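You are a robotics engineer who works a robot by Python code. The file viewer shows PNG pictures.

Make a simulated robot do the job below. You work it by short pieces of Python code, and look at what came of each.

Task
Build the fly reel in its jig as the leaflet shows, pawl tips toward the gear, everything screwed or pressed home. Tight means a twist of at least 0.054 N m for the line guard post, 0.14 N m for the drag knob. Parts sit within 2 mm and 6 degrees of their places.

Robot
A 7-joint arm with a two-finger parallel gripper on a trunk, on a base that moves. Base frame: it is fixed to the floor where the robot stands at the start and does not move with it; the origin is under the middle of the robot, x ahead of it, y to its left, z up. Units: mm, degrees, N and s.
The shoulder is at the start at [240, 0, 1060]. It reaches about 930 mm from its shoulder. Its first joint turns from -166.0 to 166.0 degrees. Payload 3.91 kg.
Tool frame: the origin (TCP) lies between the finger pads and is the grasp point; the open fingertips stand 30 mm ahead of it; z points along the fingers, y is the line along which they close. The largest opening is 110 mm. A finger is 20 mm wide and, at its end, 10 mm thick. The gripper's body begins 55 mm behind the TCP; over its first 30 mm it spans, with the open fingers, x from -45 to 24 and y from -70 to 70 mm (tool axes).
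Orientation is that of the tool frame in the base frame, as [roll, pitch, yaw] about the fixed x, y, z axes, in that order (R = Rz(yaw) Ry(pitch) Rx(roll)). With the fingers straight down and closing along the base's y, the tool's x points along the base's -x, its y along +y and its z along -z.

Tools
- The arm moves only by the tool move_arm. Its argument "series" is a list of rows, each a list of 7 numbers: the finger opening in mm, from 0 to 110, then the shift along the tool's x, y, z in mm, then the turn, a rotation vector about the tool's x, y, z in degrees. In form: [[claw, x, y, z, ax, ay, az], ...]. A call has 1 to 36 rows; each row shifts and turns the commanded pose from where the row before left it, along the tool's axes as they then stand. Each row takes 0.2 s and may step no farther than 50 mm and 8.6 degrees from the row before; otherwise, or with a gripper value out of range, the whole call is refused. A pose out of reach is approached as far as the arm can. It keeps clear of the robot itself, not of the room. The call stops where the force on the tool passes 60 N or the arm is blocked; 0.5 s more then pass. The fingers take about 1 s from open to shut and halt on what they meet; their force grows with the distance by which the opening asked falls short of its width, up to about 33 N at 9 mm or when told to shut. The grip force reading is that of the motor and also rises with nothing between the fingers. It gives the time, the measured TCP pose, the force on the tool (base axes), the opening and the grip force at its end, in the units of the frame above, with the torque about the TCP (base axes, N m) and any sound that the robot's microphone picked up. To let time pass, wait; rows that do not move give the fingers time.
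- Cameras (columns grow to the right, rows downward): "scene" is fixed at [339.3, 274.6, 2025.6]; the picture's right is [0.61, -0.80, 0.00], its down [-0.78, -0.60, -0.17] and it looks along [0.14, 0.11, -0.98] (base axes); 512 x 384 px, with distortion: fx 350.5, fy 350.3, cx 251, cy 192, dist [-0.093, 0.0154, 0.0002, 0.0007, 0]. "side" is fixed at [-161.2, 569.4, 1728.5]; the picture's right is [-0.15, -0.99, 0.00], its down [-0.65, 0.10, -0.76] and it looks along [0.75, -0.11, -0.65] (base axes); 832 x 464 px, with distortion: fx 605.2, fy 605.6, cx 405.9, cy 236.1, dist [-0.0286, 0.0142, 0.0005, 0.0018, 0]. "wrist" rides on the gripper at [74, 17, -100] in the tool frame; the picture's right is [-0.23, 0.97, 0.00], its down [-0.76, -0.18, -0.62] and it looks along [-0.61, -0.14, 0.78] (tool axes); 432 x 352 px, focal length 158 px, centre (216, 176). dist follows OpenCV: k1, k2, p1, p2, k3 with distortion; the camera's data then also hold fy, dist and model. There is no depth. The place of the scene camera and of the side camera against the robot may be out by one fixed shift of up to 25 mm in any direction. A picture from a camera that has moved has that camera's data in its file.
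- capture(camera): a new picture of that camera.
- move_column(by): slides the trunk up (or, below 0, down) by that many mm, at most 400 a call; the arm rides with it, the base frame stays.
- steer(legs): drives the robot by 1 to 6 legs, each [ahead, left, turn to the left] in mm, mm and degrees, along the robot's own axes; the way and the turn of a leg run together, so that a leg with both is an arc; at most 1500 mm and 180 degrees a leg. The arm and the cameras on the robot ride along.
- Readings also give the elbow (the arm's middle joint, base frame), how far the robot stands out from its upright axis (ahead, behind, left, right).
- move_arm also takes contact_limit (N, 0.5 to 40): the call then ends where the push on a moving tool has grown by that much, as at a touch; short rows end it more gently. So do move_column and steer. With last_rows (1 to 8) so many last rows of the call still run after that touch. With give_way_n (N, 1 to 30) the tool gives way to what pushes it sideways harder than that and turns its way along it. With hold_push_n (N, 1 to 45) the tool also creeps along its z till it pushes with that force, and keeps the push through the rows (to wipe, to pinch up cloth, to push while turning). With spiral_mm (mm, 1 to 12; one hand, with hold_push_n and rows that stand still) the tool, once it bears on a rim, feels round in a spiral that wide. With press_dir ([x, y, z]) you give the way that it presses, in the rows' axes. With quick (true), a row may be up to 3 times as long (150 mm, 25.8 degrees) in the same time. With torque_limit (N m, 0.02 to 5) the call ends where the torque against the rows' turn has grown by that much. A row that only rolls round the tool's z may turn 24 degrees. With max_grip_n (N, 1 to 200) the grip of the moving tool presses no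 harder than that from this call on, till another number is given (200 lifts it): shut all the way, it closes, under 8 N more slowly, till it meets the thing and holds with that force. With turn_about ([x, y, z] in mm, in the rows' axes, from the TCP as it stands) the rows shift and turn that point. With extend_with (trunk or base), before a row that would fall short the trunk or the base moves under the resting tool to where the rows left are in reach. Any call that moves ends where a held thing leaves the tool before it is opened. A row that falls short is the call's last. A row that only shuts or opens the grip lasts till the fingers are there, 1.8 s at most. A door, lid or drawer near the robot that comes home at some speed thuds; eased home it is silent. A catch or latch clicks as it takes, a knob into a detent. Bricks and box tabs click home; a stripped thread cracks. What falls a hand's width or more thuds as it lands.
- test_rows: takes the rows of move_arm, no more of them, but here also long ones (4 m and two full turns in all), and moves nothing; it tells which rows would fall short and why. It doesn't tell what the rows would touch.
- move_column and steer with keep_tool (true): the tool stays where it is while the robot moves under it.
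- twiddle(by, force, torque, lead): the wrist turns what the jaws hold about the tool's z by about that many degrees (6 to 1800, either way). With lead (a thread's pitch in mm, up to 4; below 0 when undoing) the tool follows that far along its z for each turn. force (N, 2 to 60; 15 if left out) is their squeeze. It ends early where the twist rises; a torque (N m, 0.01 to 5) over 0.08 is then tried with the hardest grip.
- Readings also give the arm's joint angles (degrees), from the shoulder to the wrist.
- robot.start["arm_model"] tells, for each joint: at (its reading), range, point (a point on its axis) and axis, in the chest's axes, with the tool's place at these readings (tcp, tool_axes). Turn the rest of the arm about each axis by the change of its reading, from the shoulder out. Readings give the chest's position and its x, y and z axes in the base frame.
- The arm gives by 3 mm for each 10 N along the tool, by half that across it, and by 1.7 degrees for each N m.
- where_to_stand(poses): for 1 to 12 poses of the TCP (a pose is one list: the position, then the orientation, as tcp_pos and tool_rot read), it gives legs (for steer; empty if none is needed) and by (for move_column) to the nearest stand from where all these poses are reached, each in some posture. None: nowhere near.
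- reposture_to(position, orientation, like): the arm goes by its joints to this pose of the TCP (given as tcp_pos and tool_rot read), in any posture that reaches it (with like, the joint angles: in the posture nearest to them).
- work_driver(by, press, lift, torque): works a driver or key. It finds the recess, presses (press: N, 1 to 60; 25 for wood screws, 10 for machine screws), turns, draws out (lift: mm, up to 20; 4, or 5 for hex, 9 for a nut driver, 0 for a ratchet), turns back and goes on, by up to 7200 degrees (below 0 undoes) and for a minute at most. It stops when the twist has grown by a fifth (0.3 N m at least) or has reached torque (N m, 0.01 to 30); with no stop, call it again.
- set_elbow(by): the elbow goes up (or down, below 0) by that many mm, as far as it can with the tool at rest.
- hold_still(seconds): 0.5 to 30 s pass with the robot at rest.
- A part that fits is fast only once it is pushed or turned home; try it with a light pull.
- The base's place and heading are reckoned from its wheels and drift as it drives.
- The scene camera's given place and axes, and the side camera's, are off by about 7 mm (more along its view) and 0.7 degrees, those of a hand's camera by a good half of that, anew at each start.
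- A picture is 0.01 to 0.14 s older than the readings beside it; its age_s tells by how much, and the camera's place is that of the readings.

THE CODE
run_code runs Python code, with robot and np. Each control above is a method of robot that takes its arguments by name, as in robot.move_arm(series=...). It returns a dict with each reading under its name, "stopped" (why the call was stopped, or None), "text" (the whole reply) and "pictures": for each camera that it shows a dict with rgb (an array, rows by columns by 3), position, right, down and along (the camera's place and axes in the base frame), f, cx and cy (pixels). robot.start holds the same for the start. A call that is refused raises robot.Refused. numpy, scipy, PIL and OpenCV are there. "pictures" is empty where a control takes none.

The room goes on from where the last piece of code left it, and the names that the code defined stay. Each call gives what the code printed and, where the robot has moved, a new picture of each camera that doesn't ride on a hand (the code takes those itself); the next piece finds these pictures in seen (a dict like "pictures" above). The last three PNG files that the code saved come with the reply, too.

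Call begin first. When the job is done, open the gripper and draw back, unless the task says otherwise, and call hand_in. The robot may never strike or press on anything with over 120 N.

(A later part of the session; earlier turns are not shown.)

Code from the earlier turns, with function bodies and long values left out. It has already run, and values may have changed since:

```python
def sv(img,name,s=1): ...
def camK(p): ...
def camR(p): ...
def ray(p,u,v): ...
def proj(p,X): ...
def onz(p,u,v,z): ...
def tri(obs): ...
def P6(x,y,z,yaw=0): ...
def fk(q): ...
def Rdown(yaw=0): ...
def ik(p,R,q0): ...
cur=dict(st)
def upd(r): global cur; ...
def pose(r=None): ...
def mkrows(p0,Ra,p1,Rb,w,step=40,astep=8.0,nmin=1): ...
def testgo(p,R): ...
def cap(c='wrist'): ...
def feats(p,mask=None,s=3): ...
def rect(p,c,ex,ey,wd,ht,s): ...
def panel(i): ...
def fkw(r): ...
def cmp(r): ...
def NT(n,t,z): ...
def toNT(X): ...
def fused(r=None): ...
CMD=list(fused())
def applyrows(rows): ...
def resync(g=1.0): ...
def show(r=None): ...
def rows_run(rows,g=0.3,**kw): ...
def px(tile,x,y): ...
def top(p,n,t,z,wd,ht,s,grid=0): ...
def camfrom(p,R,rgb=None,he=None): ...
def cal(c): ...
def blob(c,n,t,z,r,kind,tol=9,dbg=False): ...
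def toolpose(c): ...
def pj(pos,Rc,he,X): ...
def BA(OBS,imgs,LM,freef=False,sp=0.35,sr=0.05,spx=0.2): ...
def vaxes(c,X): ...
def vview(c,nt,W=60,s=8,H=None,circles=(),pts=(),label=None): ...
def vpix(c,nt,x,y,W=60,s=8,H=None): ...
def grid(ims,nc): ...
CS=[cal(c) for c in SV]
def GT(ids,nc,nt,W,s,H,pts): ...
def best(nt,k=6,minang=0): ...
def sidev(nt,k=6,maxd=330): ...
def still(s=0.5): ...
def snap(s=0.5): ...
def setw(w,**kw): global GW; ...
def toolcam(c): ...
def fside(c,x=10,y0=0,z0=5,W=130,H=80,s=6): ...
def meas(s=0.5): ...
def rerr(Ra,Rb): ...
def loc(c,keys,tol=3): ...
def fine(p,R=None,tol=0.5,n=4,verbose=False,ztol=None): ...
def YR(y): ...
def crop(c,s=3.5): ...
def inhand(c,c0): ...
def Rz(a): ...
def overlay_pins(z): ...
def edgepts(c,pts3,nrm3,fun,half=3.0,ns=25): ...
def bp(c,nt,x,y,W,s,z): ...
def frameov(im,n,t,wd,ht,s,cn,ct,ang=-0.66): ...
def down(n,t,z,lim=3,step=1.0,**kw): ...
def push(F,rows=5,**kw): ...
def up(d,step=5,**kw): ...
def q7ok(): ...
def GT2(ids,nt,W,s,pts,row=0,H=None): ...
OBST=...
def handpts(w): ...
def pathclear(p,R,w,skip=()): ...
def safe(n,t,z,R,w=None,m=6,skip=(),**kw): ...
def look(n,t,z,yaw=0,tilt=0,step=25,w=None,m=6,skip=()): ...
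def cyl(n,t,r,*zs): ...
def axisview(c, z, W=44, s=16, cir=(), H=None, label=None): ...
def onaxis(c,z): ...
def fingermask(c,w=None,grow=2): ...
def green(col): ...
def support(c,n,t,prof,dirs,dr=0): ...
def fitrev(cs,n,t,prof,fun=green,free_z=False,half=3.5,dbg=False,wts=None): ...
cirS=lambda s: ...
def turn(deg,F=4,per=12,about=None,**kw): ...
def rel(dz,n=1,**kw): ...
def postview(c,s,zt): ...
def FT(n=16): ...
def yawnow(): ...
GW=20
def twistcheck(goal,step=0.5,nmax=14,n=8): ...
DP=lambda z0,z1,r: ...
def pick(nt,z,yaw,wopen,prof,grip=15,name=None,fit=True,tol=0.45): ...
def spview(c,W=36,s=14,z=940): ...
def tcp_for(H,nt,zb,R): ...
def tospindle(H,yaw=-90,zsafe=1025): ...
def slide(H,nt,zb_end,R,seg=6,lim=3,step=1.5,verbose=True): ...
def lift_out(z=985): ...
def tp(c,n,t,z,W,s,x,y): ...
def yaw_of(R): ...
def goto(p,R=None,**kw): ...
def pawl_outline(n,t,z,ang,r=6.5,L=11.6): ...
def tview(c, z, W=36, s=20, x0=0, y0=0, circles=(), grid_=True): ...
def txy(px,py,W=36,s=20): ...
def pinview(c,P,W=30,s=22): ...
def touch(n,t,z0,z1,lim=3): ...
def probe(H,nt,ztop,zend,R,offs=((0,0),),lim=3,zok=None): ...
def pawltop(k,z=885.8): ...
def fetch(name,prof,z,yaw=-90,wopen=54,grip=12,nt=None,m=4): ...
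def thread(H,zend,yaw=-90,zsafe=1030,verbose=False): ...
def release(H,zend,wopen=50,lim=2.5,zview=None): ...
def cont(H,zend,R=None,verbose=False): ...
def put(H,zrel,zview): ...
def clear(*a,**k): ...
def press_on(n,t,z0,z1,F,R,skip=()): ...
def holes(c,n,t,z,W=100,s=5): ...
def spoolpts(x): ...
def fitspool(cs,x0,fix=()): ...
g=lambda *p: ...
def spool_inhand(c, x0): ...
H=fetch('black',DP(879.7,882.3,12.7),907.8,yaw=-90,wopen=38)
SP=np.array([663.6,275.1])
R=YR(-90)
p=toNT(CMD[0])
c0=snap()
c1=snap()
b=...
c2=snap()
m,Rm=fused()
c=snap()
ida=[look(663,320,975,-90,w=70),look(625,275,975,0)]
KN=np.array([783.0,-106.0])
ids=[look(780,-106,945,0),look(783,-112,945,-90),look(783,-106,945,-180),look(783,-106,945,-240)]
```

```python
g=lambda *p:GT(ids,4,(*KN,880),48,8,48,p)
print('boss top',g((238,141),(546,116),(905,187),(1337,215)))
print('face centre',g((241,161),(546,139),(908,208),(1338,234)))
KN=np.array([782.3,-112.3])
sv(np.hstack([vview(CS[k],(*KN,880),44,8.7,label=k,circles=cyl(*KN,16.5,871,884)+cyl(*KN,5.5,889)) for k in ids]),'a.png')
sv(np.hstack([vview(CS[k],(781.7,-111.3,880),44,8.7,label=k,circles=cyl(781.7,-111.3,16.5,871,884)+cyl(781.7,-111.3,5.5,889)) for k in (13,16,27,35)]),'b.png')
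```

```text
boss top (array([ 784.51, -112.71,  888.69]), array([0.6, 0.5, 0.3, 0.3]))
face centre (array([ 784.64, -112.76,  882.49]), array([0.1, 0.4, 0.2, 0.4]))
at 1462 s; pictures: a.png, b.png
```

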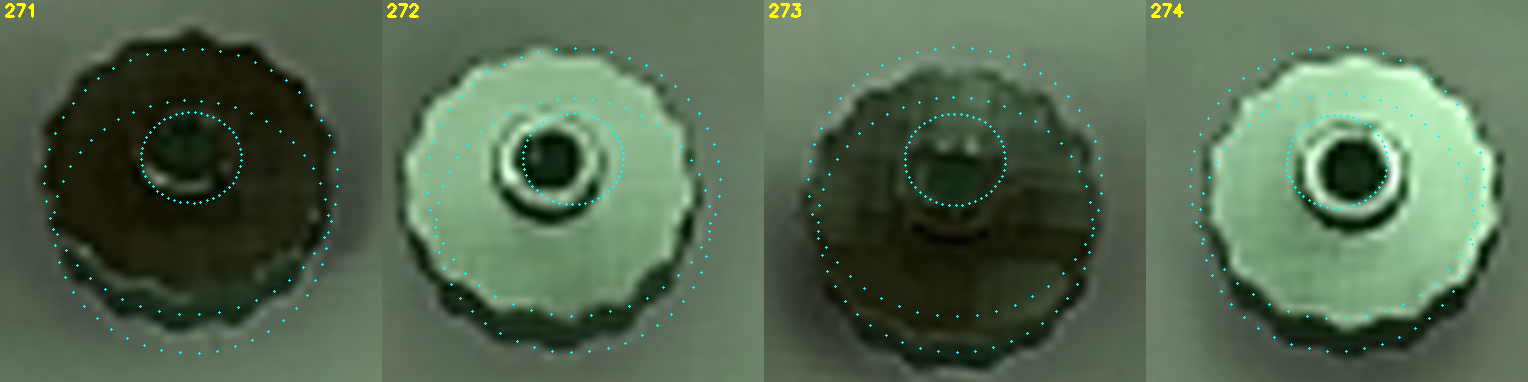

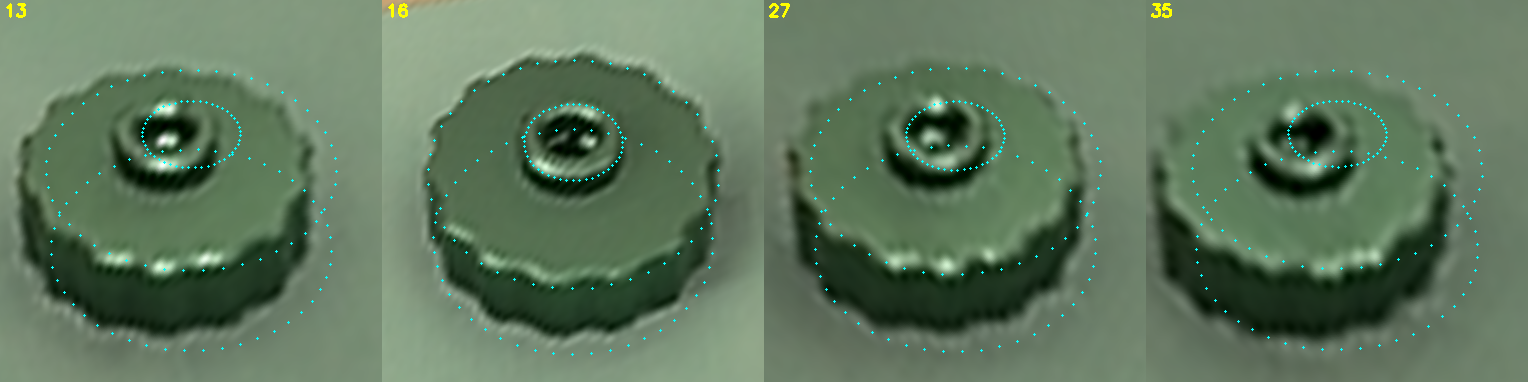

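```python
KN=np.array([784.55,-112.7])
safe(*KN,945,YR(-180));safe(*KN,930,YR(-90),w=46);fine(NT(*KN,915),YR(-90),tol=0.7)
H=pick(KN,904.0,-90,46,[(871,5),(874,16.7),(884,16.7),(888.5,5.5)],grip=20,fit=False,name='knob')
zt=H['off'][2]-13;print(H['off'],zt)
sv(np.hstack([tview(CS[-1],zt,W=40,s=15,circles=[(H['off'][0],0,16.7)]),tview(CS[-1],zt-4.5,W=40,s=15,circles=[(H['off'][0],0,3.2),(H['off'][0],0,5.8)])]),'b.png')
```

```text
fine 0 err [-0.21  0.35  0.56] [ 0.21 -0.16 -0.14] img 275
fine 0 err [ 0.33 -0.07 -0.23] [-0.1   0.23 -0.16] img 276
t 1472.9 NT [ 784.72 -112.73  903.32] rot [-179.7, -0.1, 107.5] F [0.0, 0.0, 0.2] T [-0.01, 0.01, 0.02] w 34.4 gf 18.4 q [74, 95, -87, 110, -84, 91, -54] ez 1095.9 stop None
t 1475.9 NT [ 784.95 -113.1   943.83] rot [-179.7, -0.1, 107.5] F [-0.6, 0.4, 0.0] T [-0.03, 0.01, 0.0] w 34.4 gf 18.1 q [74, 98, -83, 108, -80, 94, -55] ez 1119.9 stop None
[ 0.08  0.   32.77] 19.766843100026087
at 1476 s; pictures: scene, side, a.png, b.png
```

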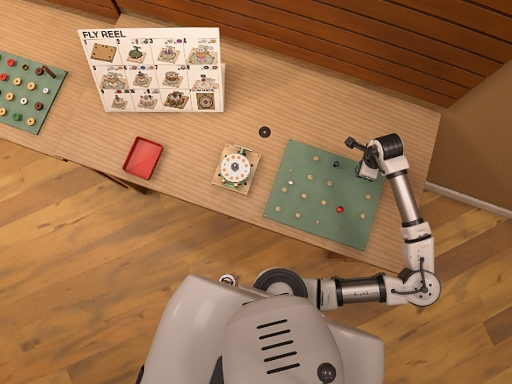

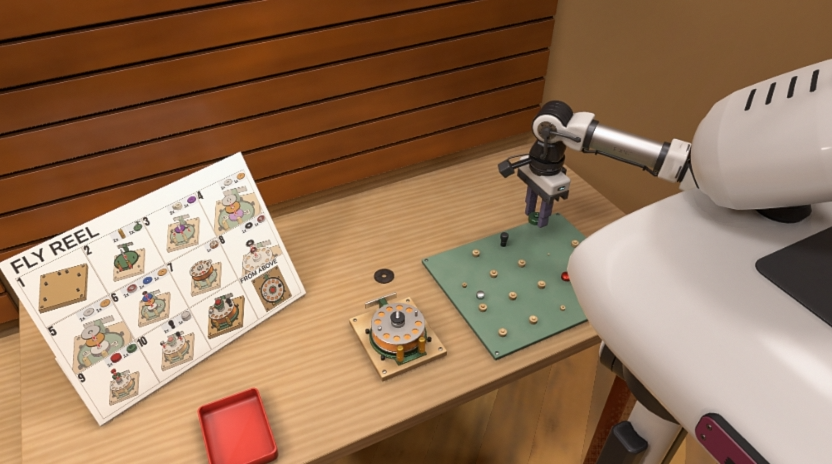

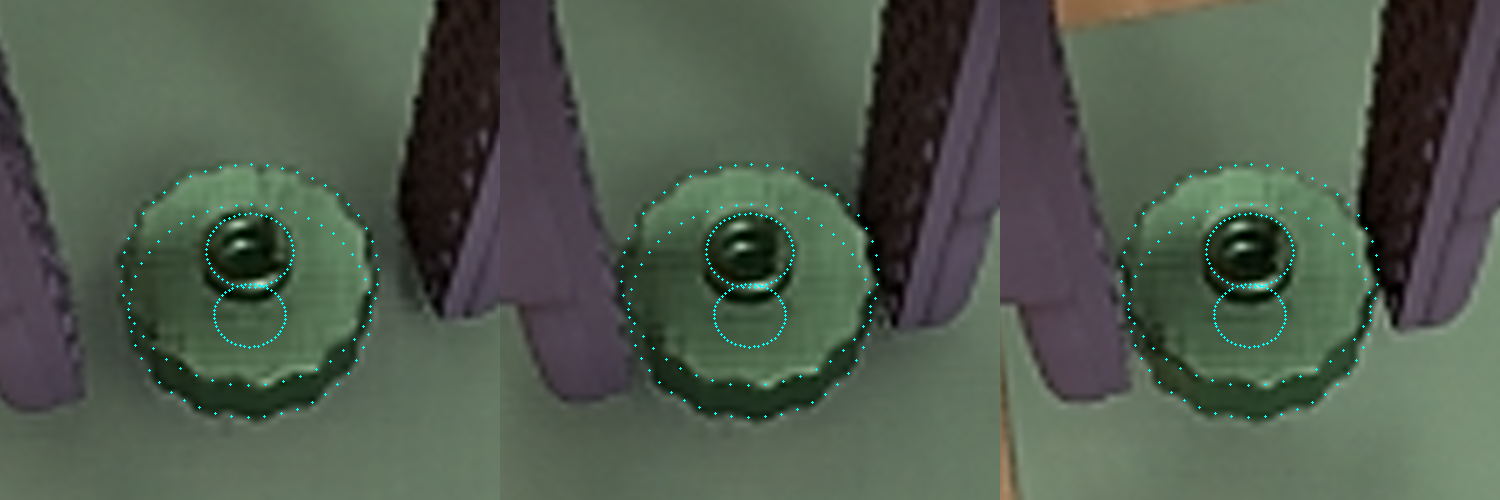

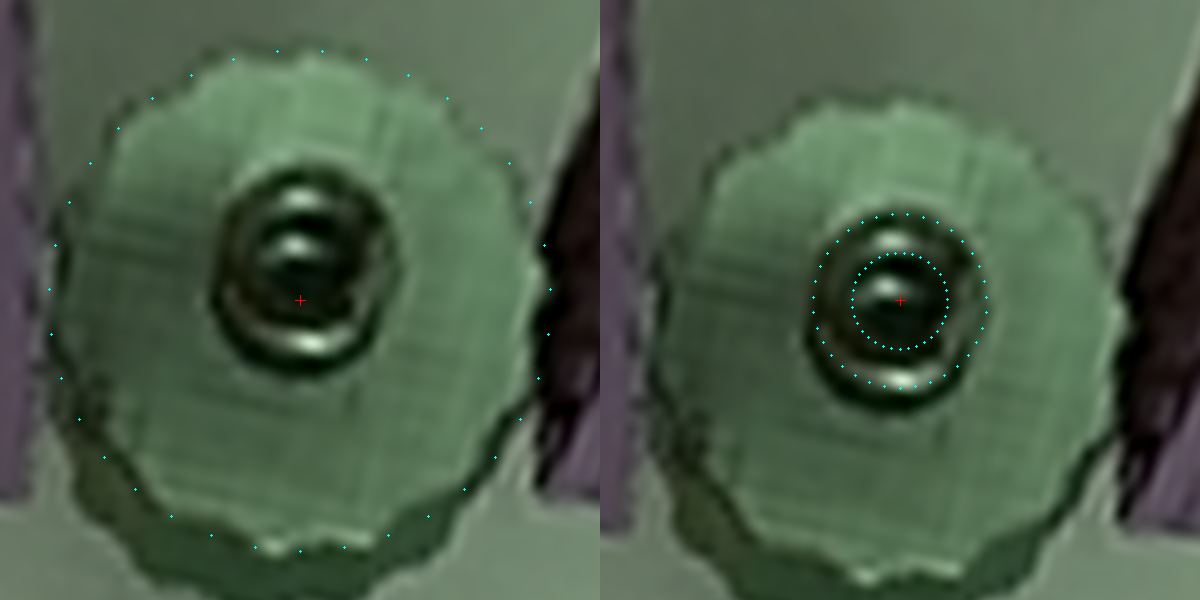

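```python
H['off'][:2]=[0.1,0.2];R=YR(60);SP=np.array([663.6,275.4])
p=toNT(CMD[0]);safe(p[0],p[1],1025,CMD[1],m=0);safe(700,100,1025,YR(-15));safe(*SP,1025,R)
c0=snap();show()
sv(spview(c0,W=36,s=20),'a.png')
```

```text
t 1483.7 NT [ 664.77  275.47 1023.14] rot [180.0, -0.1, -102.2] F [-0.7, -0.9, -0.3] T [-0.02, 0.05, -0.01] w 34.4 gf 18.7 q [26, 103, -71, 119, -70, 100, -143] ez 1154.7 stop None
at 1484 s; pictures: scene, side, a.png
```

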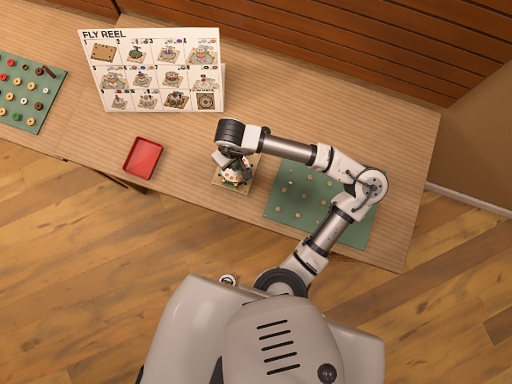

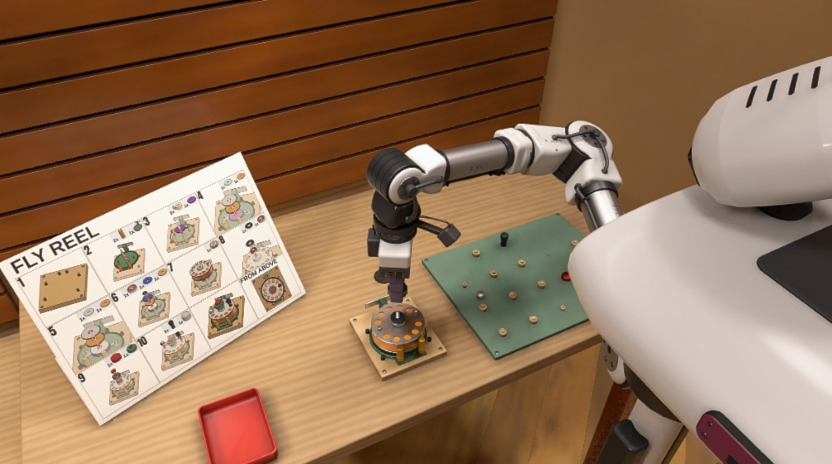

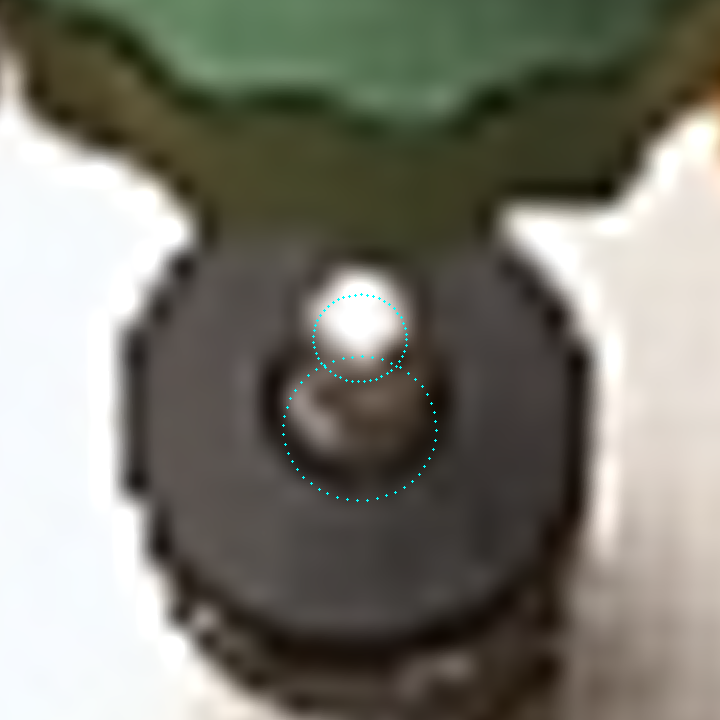

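```python
R=YR(60);SP=np.array([664.0,276.0])
goto(tcp_for(H,SP,962,R),R,step=8,quiet=True)
c=fine(tcp_for(H,SP,956,R),R,tol=0.4)
b=toNT(c['tp']+c['tR']@H['off']);print(b)
im=vview(c,(SP[0],SP[1],948),70,12,circles=[(SP[0],SP[1],943,3),(SP[0],SP[1],930,3),(b[0],b[1],b[2]+3,16.7),(b[0],b[1],b[2]+13,16.7),(b[0],b[1],b[2]+17.5,6)])
im2=vview(c,(SP[0],SP[1],948),70,12)
sv(np.hstack([im,im2]),'a.png');show()
```

```text
fine 4 err [ 1.01 -0.19 -0.32] [-0.15  0.01  0.12] img 280
[664.98 275.73 955.68]
t 1490.1 NT [665.23 275.55 988.77] rot [180.0, -0.1, -102.2] F [0.0, 0.2, -0.2] T [-0.03, 0.0, -0.01] w 34.4 gf 19.1 q [26, 101, -75, 121, -73, 97, -143] ez 1142.1 stop None
at 1490 s; pictures: scene, side, a.png
```

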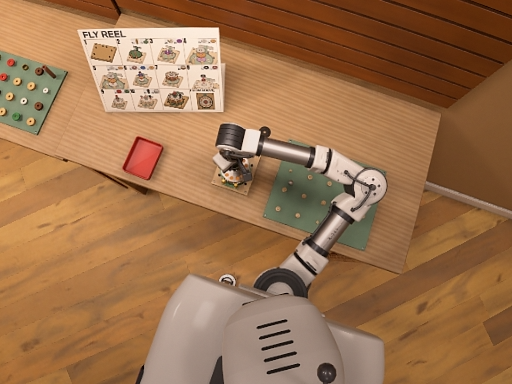

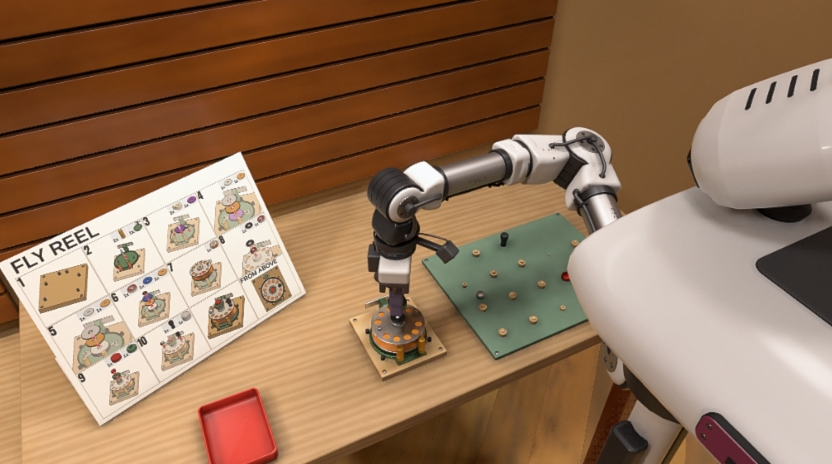

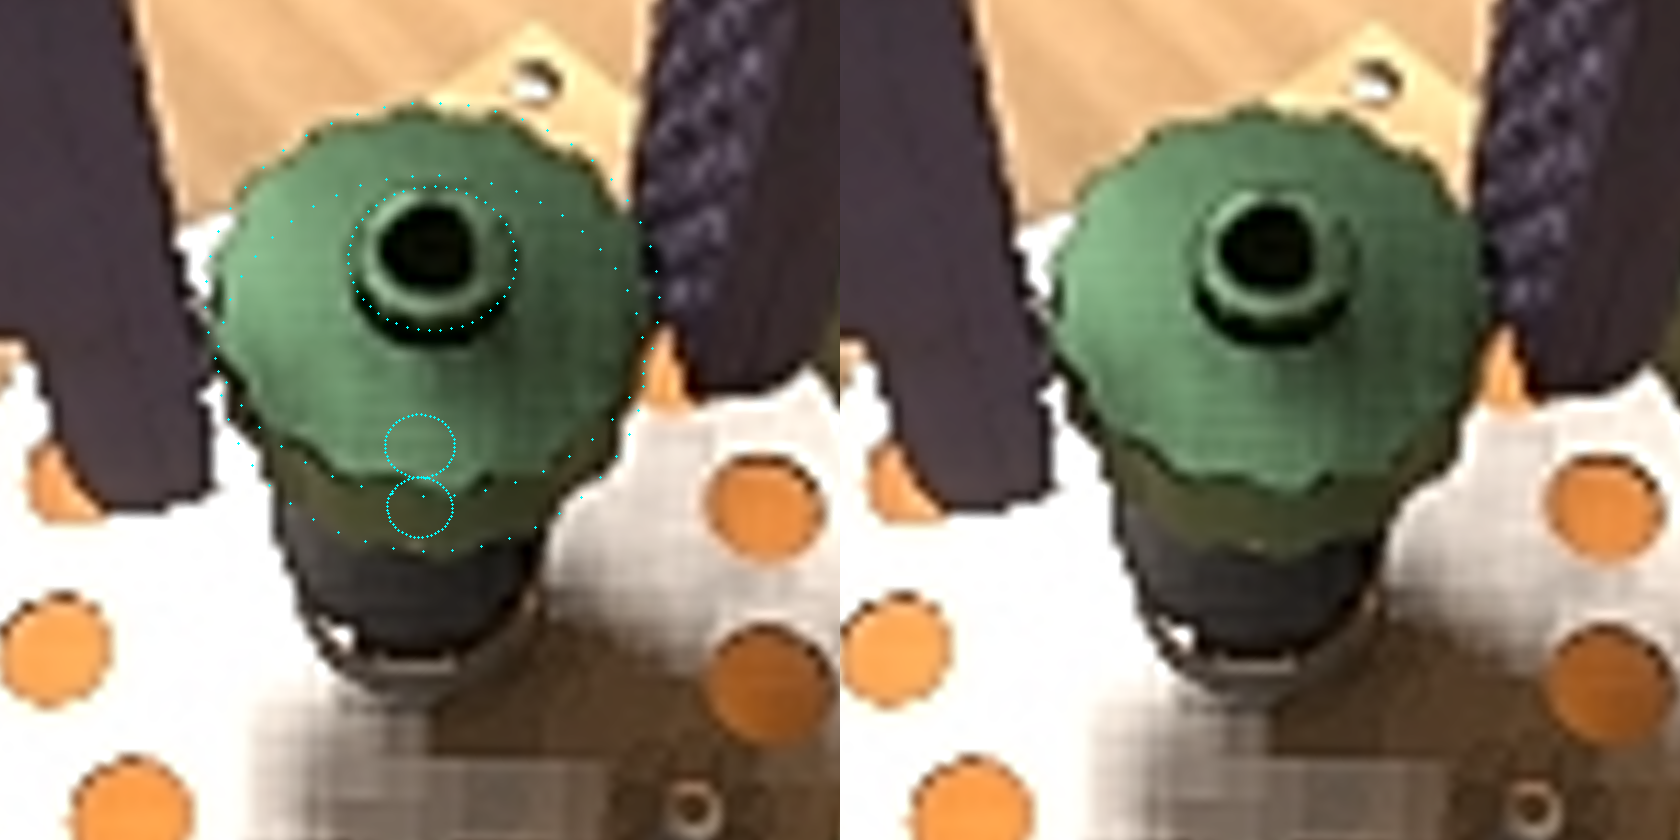

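```python
c=fine(tcp_for(H,SP,946,R),R,tol=0.4,n=4)
print(toNT(c['tp']+c['tR']@H['off']))
b,stp=slide(H,SP,927,R,seg=3,lim=3,step=0.6)
show();c=snap()
b=toNT(c['tp']+c['tR']@H['off']);print(b)
sv(vview(c,(SP[0],SP[1],b[2]+10),70,12,circles=[(b[0],b[1],b[2]+13,16.7),(b[0],b[1],b[2]+18.5,5),(SP[0],SP[1],943,3)]),'a.png')
```

```text
fine 1 err [-0.23 -0.03 -0.03] [-0.12 -0.06  0.17] img 281
[663.78 275.9  945.97]
   bottom [663.48 276.22 942.6 ] F [-0.3, 0.7, 0.1] 
   bottom [663.58 276.53 941.56] F [-1.3, -0.1, 2.8] 
   bottom [664.18 275.17 937.79] F [-0.8, -0.3, -0.1] 
   bottom [663.89 276.18 934.94] F [-0.9, -0.8, -0.7] STOP
t 1498.4 NT [664.11 276.27 967.71] rot [-179.9, -0.1, -102.1] F [-0.9, -0.8, -0.7] T [-0.02, -0.04, -0.04] w 34.4 gf 18.4 q [26, 100, -78, 122, -75, 95, -142] ez 1132.1 stop stopped in row 6: the force on the tool changed by as much as was asked; the commanded pose now lies on the row's line, as far along as the tool got
[663.76 276.28 935.08]
at 1499 s; pictures: scene, side, a.png
```

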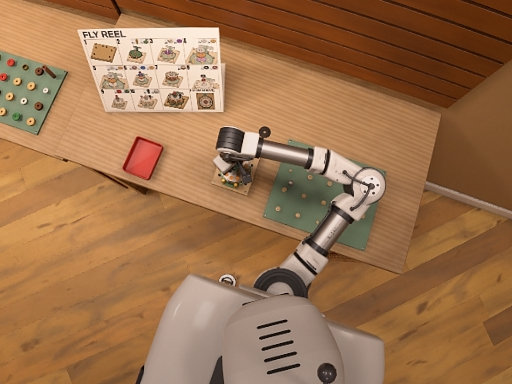

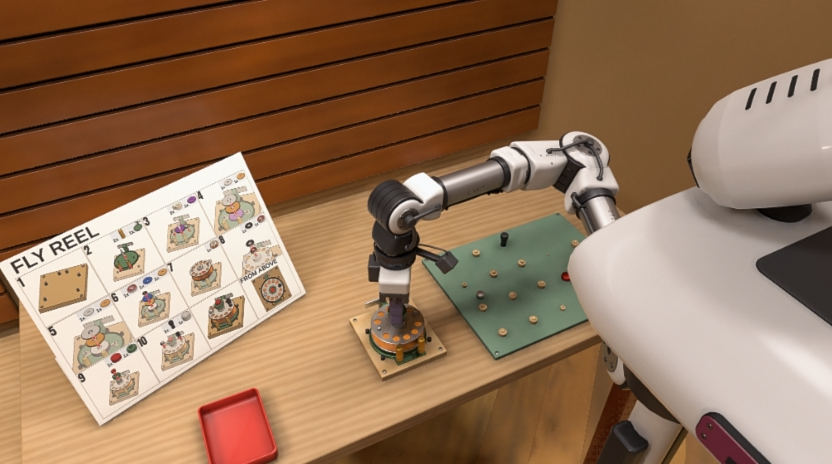

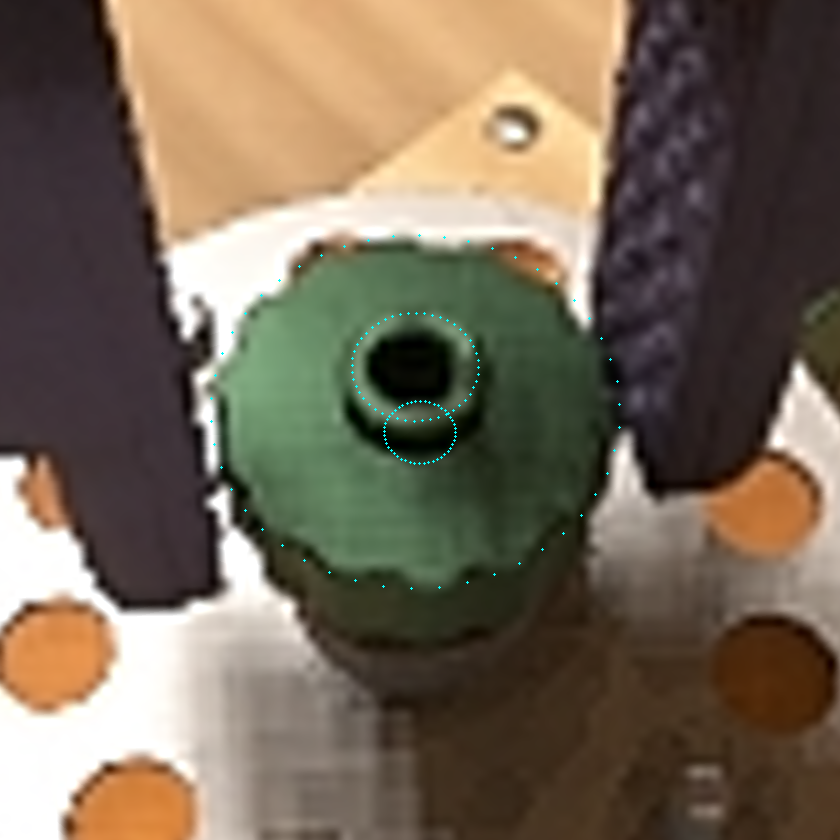

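```python
b,stp=slide(H,SP,927,R,seg=3,lim=3,step=0.6)
r=push(4);print(r['text'])
m,Rm=fused();print('bottom',toNT(m+Rm@H['off']))
c=snap();b=toNT(c['tp']+c['tR']@H['off']);print(b)
sv(vview(c,(SP[0],SP[1],b[2]+10),70,12,circles=[(b[0],b[1],b[2]+13,16.7),(b[0],b[1],b[2]+18.5,5),(SP[0],SP[1],943,3)]),'a.png')
```

```text
bottom [663.59 276.61 935.13] F [-1.7, -3.0, 0.4] STOP
t 1501.4 NT [663.92 276.62 968.04] rot [-179.8, -0.2, -102.1] F [-2.1, -3.2, 5.3] T [-0.07, -0.03, 0.0] w 34.4 gf 18.9 q [26, 100, -78, 122, -75, 95, -142] ez 1131.8 stop None
time_s: 1501.4
tcp_pos: [543.3, 471.2, 967.0]
tool_rot: [-179.8, -0.2, -102.1]
contact_force: [-2.1, -3.2, 5.3]
mean force: [-1.6, -2.76, 3.44]
torque: [-0.07, -0.03, 0.0]
gripper_width: 34.4
finger_force: 18.9
joint angles: [26.1, 99.6, -77.6, 122.1, -75.2, 95.4, -142.4]
elbow: [666.8, 132.6, 1131.8]
joints allow a turn about the tool's z of: [320.0, -30.0]
trunk travel left (down, up): [-578.0, 104.0]
robot x, y, heading: [81.4, 79.2, 17.7]
stands out: [644.0, 340.0, 340.0, 340.0]
chest position: [216.2, 120.9, 1064.2]
chest axes: [[0.9524, 0.3049, 0.0005], [-0.3049, 0.9524, 0.0003], [-0.0004, -0.0004, 1.0]]
bottom [663.71 276.51 935.28]
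[663.59 276.15 935.03]
at 1502 s; pictures: scene, side, a.png
```

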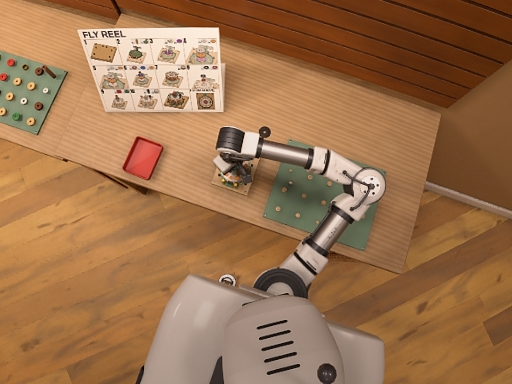

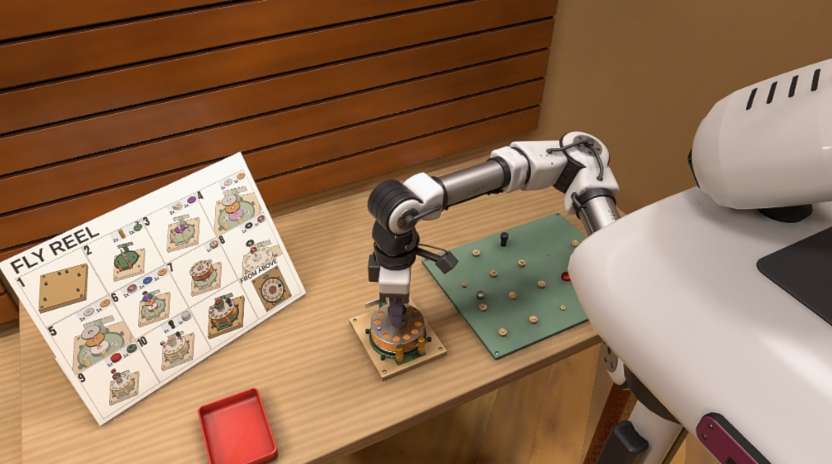

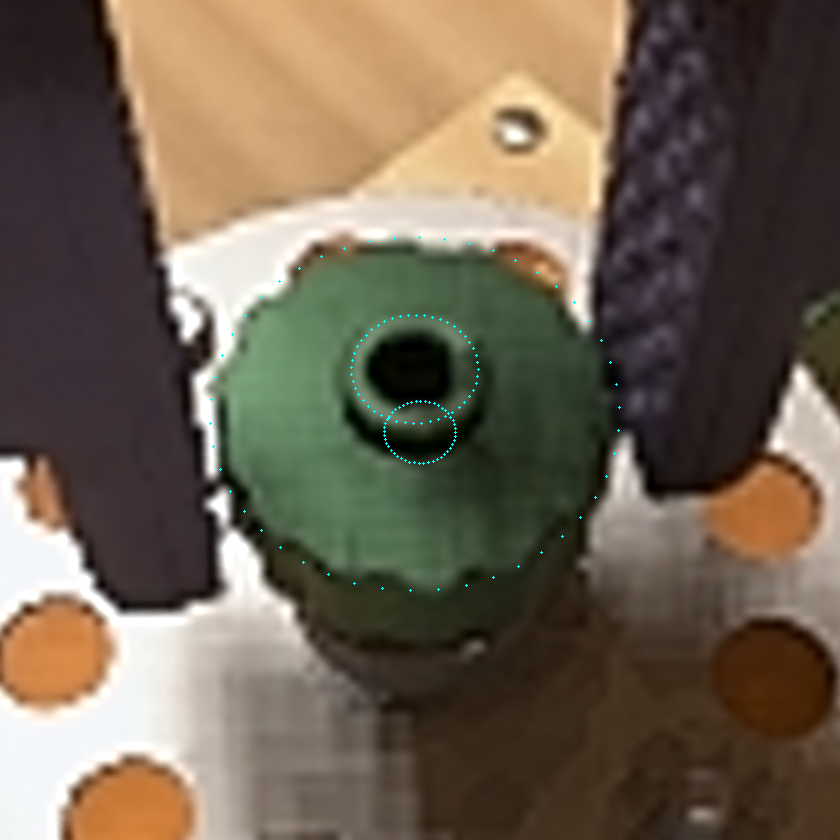

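```python
def relax(k=0.2,nmax=4,tol=1.0):
    for i in range(nmax):
        F,T,sd=FT(4);print('  F',F,'T',T,'at',toNT(fused()[0]))
        if np.hypot(F[0],F[1])<tol: break
        d=np.r_[F[:2]*k,0];d*=min(1,0.6/np.linalg.norm(d))
        upd(robot.move_arm(series=[[GW,*(CMD[1].T@d),0,0,0]]+[[GW,0,0,0,0,0,0]]*2));resync(1)
relax()
r=push(4);m,Rm=fused();print('bottom',toNT(m+Rm@H['off']))
for i in range(2):
    r=turn(68,about=[H['off'][0],H['off'][1],H['off'][2]-8],torque_limit=0.2);m,Rm=fused();print('bottom',toNT(m+Rm@H['off']),yawnow())
    if r['stopped']: break
c=snap();b=toNT(c['tp']+c['tR']@H['off']);print(b)
sv(vview(c,(SP[0],SP[1],b[2]+10),100,8,circles=[(b[0],b[1],b[2]+13,16.7),(b[0],b[1],b[2]+18.5,5),(SP[0],SP[1],943,3)]),'a.png')
```

```text
F [-1.45 -2.75  4.6 ] T [-0.08 -0.02 -0.02] at [663.91 276.62 968.01]
  F [-1.18 -3.2   4.43] T [-0.09 -0.   -0.  ] at [663.91 276.62 968.01]
  F [ 0.65 -0.83  4.4 ] T [-0.05 -0.03  0.01] at [664.07 276.46 967.87]
  F [-0.4  -1.1   4.38] T [-0.03 -0.01  0.01] at [664.07 276.46 967.87]
t 1511.5 NT [664.05 276.4  967.9 ] rot [-179.8, 0.0, -102.3] F [0.4, -1.6, 5.2] T [-0.06, 0.04, 0.02] w 34.4 gf 17.1 q [26, 100, -78, 122, -75, 95, -142] ez 1131.1 stop None
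bottom [663.9  276.36 935.13]
t 1513.2 NT [663.62 276.83 967.79] rot [-179.9, 0.2, -170.3] F [0.6, -0.2, 5.6] T [-0.04, 0.02, 0.06] w 34.4 gf 18.2 q [28, 107, -81, 122, -71, 88, -76] ez 1173.2 stop None
bottom [663.66 276.97 935.02] -7.930000000000007
t 1514.8 NT [664.11 276.36 967.53] rot [179.8, -0.1, 121.6] F [0.0, 0.9, 5.9] T [0.04, -0.01, 0.04] w 34.4 gf 17.9 q [29, 116, -86, 122, -66, 80, -12] ez 1224.0 stop None
bottom [664.41 276.63 934.77] -76.03
[664.35 276.71 934.31]
at 1515 s; pictures: scene, side, a.png
```

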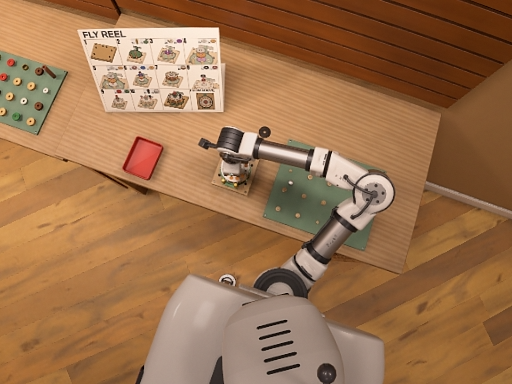

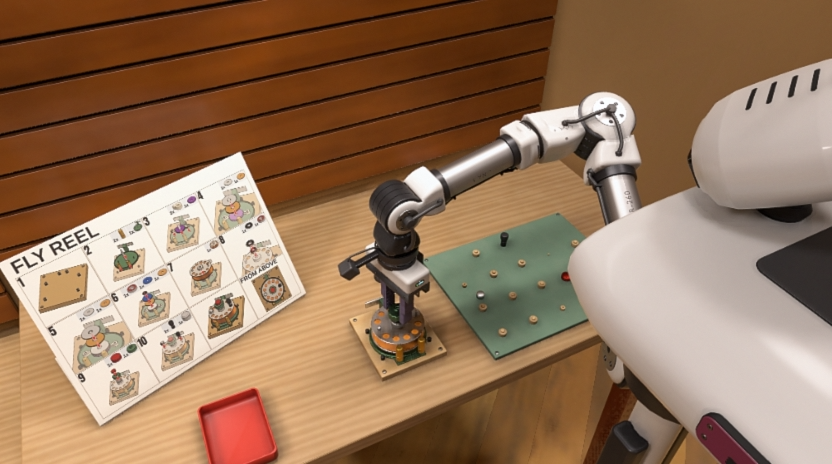

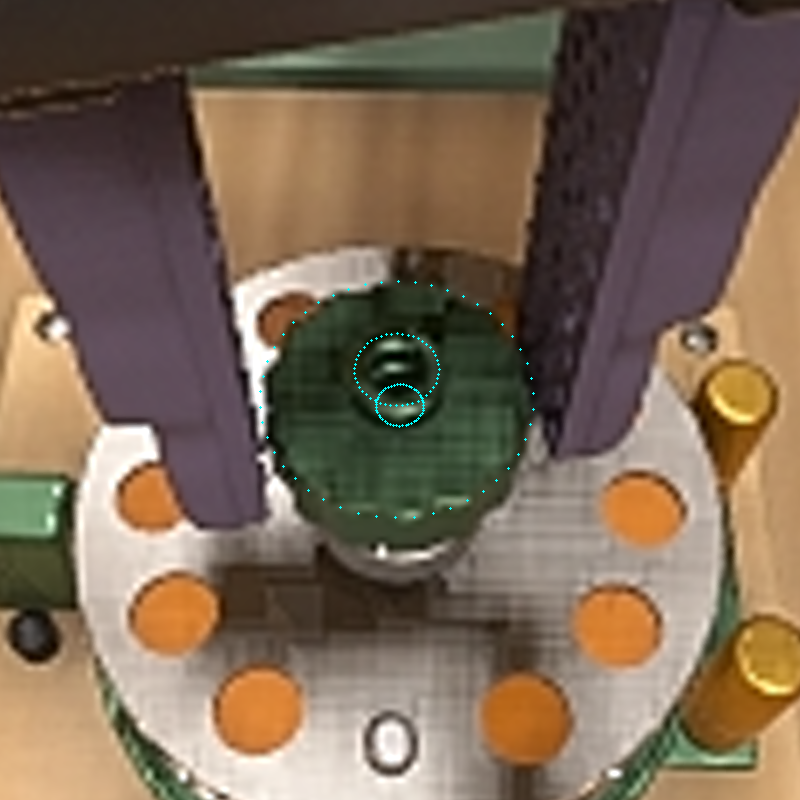

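```python
for i in range(2):
    r=turn(68,about=[H['off'][0],H['off'][1],H['off'][2]-8],torque_limit=0.2);m,Rm=fused();print('bottom',toNT(m+Rm@H['off']),yawnow())
    if r['stopped']: break
c=snap();b=toNT(c['tp']+c['tR']@H['off']);print(b)
print(FT(6))
rel(1.3)
print(FT(6),toNT(fused()[0]))
rel(0.8)
print(FT(6),toNT(fused()[0]))
sv(vview(c,(SP[0],SP[1],b[2]+10),100,8,circles=[(b[0],b[1],b[2]+13,16.7),(b[0],b[1],b[2]+18.5,5),(SP[0],SP[1],943,3)]),'a.png')
```

```text
t 1517.1 NT [663.94 275.87 967.89] rot [180.0, -0.2, 53.4] F [1.1, 1.9, 3.8] T [-0.02, -0.02, 0.03] w 34.4 gf 18.7 q [29, 125, -91, 122, -60, 71, 52] ez 1269.3 stop None
bottom [664.26 275.81 935.12] -144.23
t 1518.8 NT [663.82 275.61 967.36] rot [179.8, -0.2, -14.4] F [-0.1, 0.6, 3.7] T [-0.03, 0.01, 0.01] w 34.4 gf 17.8 q [29, 125, -91, 122, -60, 72, 120] ez 1270.3 stop None
bottom [663.84 275.24 934.6 ] 147.97000000000003
[664.09 275.21 934.8 ]
(array([0.37, 0.97, 3.17]), array([-0.01,  0.01,  0.02]), array([0.02, 0.03, 0.02]))
t 1522.2 NT [664.09 275.51 967.4 ] rot [179.8, -0.2, -14.5] F [0.3, 0.6, 0.2] T [0.02, -0.07, -0.01] w 34.4 gf 18.6 q [29, 122, -89, 122, -62, 74, 122] ez 1253.1 stop None
   mean F [-0.14, 0.56, 0.26]
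(array([-0.3 ,  0.05,  0.03]), array([-0.  ,  0.  , -0.05]), array([0.01, 0.02, 0.01])) [664.09 275.51 967.4 ]
t 1525.1 NT [664.13 275.68 967.59] rot [179.8, -0.2, -14.5] F [-0.5, 0.1, 0.0] T [0.01, -0.03, 0.0] w 34.4 gf 18.4 q [29, 120, -88, 122, -63, 76, 123] ez 1243.6 stop None
   mean F [-0.17, -0.18, -0.33]
(array([ 0.03,  0.37, -0.43]), array([-0.01,  0.02,  0.  ]), array([0.02, 0.02, 0.02])) [664.13 275.68 967.59]
at 1527 s; pictures: scene, side, a.png
```

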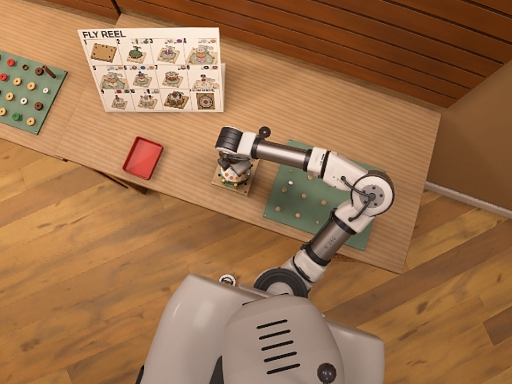

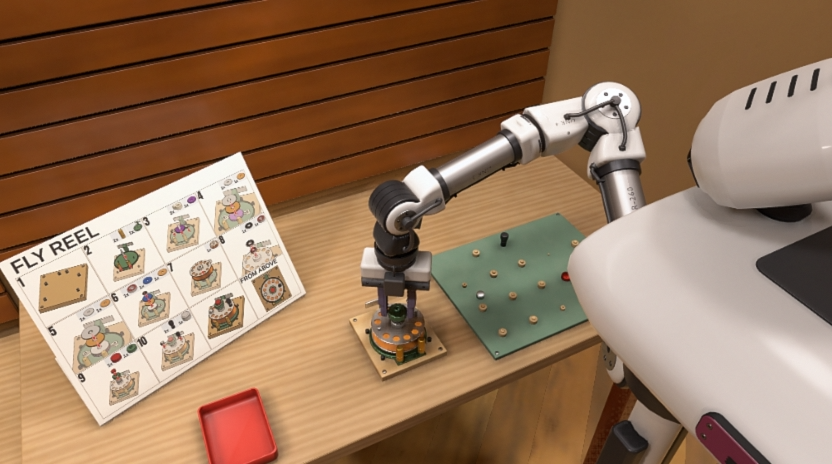

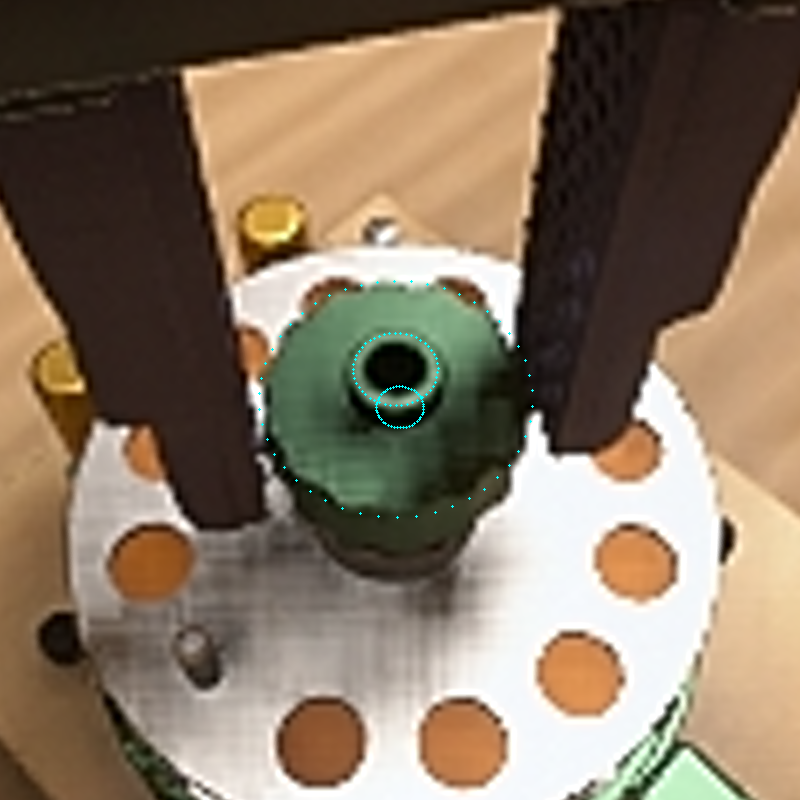

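```python
setw(44)
p=toNT(fused()[0]);print(p)
for y in (-170,-125,-80,-60):
    goto(NT(664.0,276.0,967.5),YR(y),step=5,astep=6,quiet=True,g=0.5)
c=fine(NT(664.0,276.0,967.2),YR(-60),tol=0.5)
show()
KP=lambda zb:[(zb+3,16.7),(zb+13,16.7),(zb+18.5,5)]
sv(vview(c,(664,276,945),70,12,circles=[(664,276,z_,r_) for z_,r_ in KP(934.6)]),'a.png')
```

```text
[664.16 275.67 967.59]
fine 0 err [ 0.21  0.03 -0.05] [ 0.04 -0.12 -0.3 ] img 286
t 1535.6 NT [664.13 276.13 967.39] rot [179.9, 0.0, 137.3] F [0.0, -0.1, -0.2] T [0.02, -0.02, -0.01] w 44.3 gf 0.1 q [26, 97, -78, 123, -77, 96, -21] ez 1124.6 stop None
at 1536 s; pictures: scene, side, a.png
```

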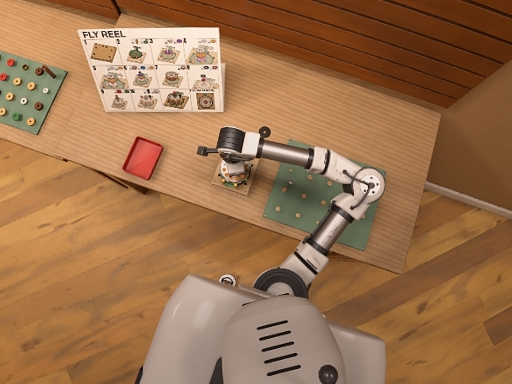

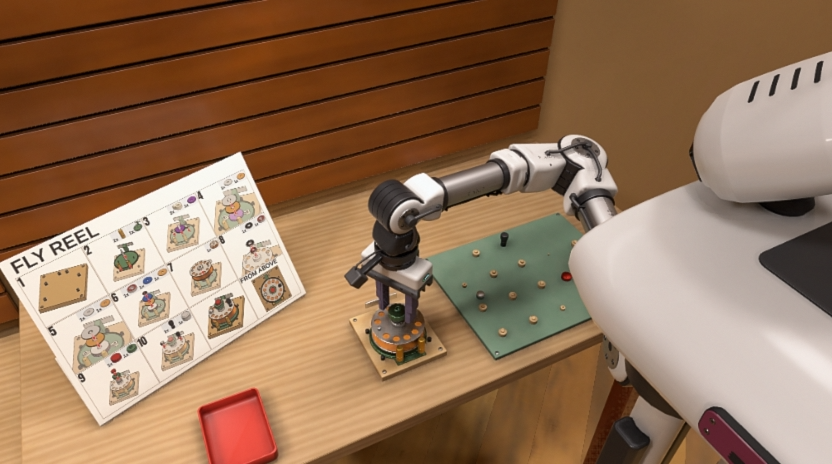

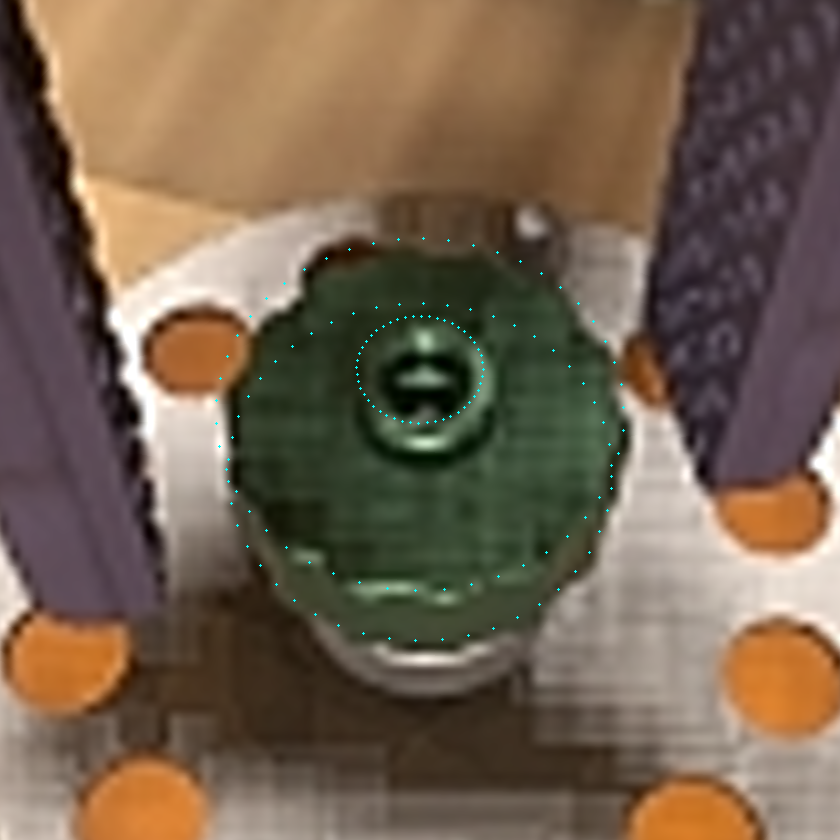

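```python
c0=c
r=upd(robot.twiddle(by=720,force=15,torque=0.19,lead=1.0));print(r['text']);GW=r['gripper_width'];resync(1)
c=snap();print(toNT(c['tp']),yawnow())
sv(vview(c,(664,276,945),70,12,circles=[(664,276,z_,r_) for z_,r_ in KP(932.6)]),'a.png')
```

```text
time_s: 1576.6
tcp_pos: [543.8, 470.4, 967.0]
tool_rot: [180.0, 0.4, -42.8]
contact_force: [-0.7, -0.7, -0.3]
mean force: [-0.07, 0.19, 0.08]
torque: [-0.01, 0.02, 0.0]
gripper_width: 50.2
finger_force: 0.0
joint angles: [28.9, 123.9, -91.5, 122.7, -61.0, 71.1, 149.0]
elbow: [611.1, 123.7, 1271.8]
trunk travel left (down, up): [-586.0, 97.0]
robot x, y, heading: [81.4, 79.2, 17.7]
stands out: [620.0, 340.0, 340.0, 340.0]
chest position: [215.7, 120.9, 1068.7]
chest axes: [[0.9524, 0.3049, 0.0], [-0.3049, 0.9524, 0.0], [0.0, 0.0, 1.0]]
fingers rolled: 720.0
strokes: 5
[663.71 275.69 965.92] 119.57
at 1577 s; pictures: scene, side, a.png
```

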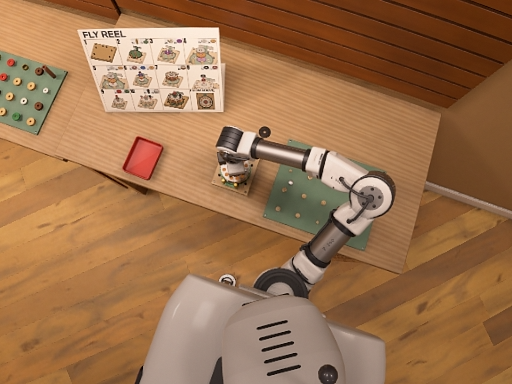

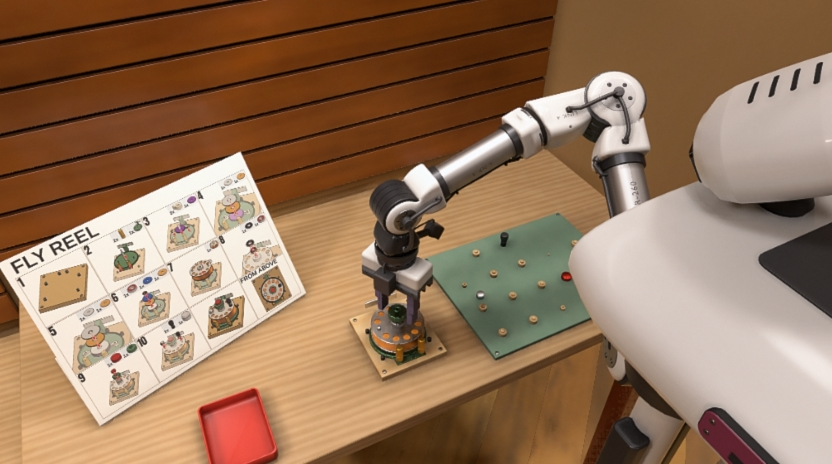

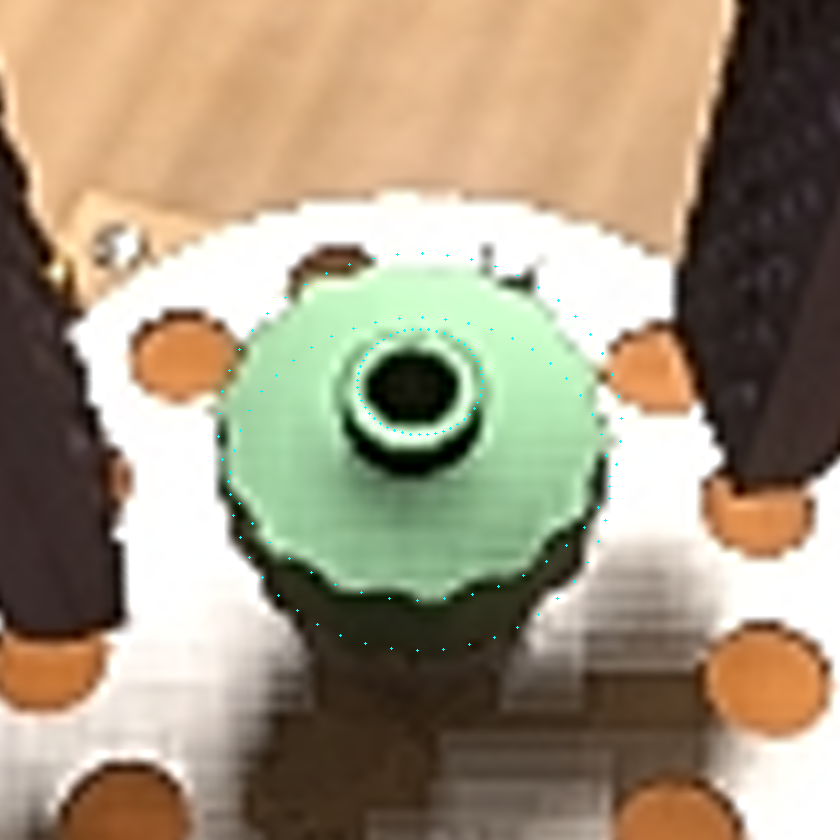

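```python
def rewind(n,t,z,ys=(-200,-160,-120,-80,-60),w=44):
    setw(w)
    for y in ys:
        q7=cur['joint angles'][6];d=(y-yawnow()+180)%360-180
        if d<=0 and y!=ys[-1]: continue
        goto(NT(n,t,z),YR(y),step=5,astep=6,quiet=True,g=0.5)
    return fine(NT(n,t,z),YR(ys[-1]),tol=0.5)
c=rewind(663.7,275.8,964.8)
im0=vview(c,(664,276,945),70,10,circles=[(663.6,275.7,z_,r_) for z_,r_ in KP(932.0)])
r=upd(robot.twiddle(by=1080,force=15,torque=0.19,lead=1.0));print(r['text']);GW=r['gripper_width'];resync(1)
c=snap();print(toNT(c['tp']),yawnow())
sv(np.hstack([im0,vview(c,(664,276,945),70,10,circles=[(663.6,275.7,z_,r_) for z_,r_ in KP(930)])]),'a.png')
```

```text
fine 0 err [ 0.29 -0.01 -0.01] [ 0.   -0.15  0.04] img 288
time_s: 1623.4
tcp_pos: [543.1, 470.9, 963.3]
tool_rot: [-179.9, 0.1, 94.7]
contact_force: [0.0, -0.7, 1.0]
mean force: [0.18, -0.19, -0.12]
torque: [0.02, -0.06, -0.01]
gripper_width: 50.6
finger_force: 0.1
joint angles: [27.4, 105.6, -82.0, 122.6, -72.5, 88.3, 19.0]
elbow: [657.3, 128.2, 1169.5]
trunk travel left (down, up): [-583.0, 99.0]
robot x, y, heading: [81.4, 79.2, 17.7]
stands out: [640.0, 340.0, 340.0, 340.0]
chest position: [217.1, 120.7, 1068.1]
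chest axes: [[0.9524, 0.3049, 0.0], [-0.3049, 0.9524, 0.0], [0.0, 0.0, 1.0]]
fingers rolled: 452.0
strokes: 5
stopped: the twist at the wrist rose to the torque asked for
[664.03 276.12 963.33] -102.92999999999999
at 1624 s; pictures: scene, side, a.png
```

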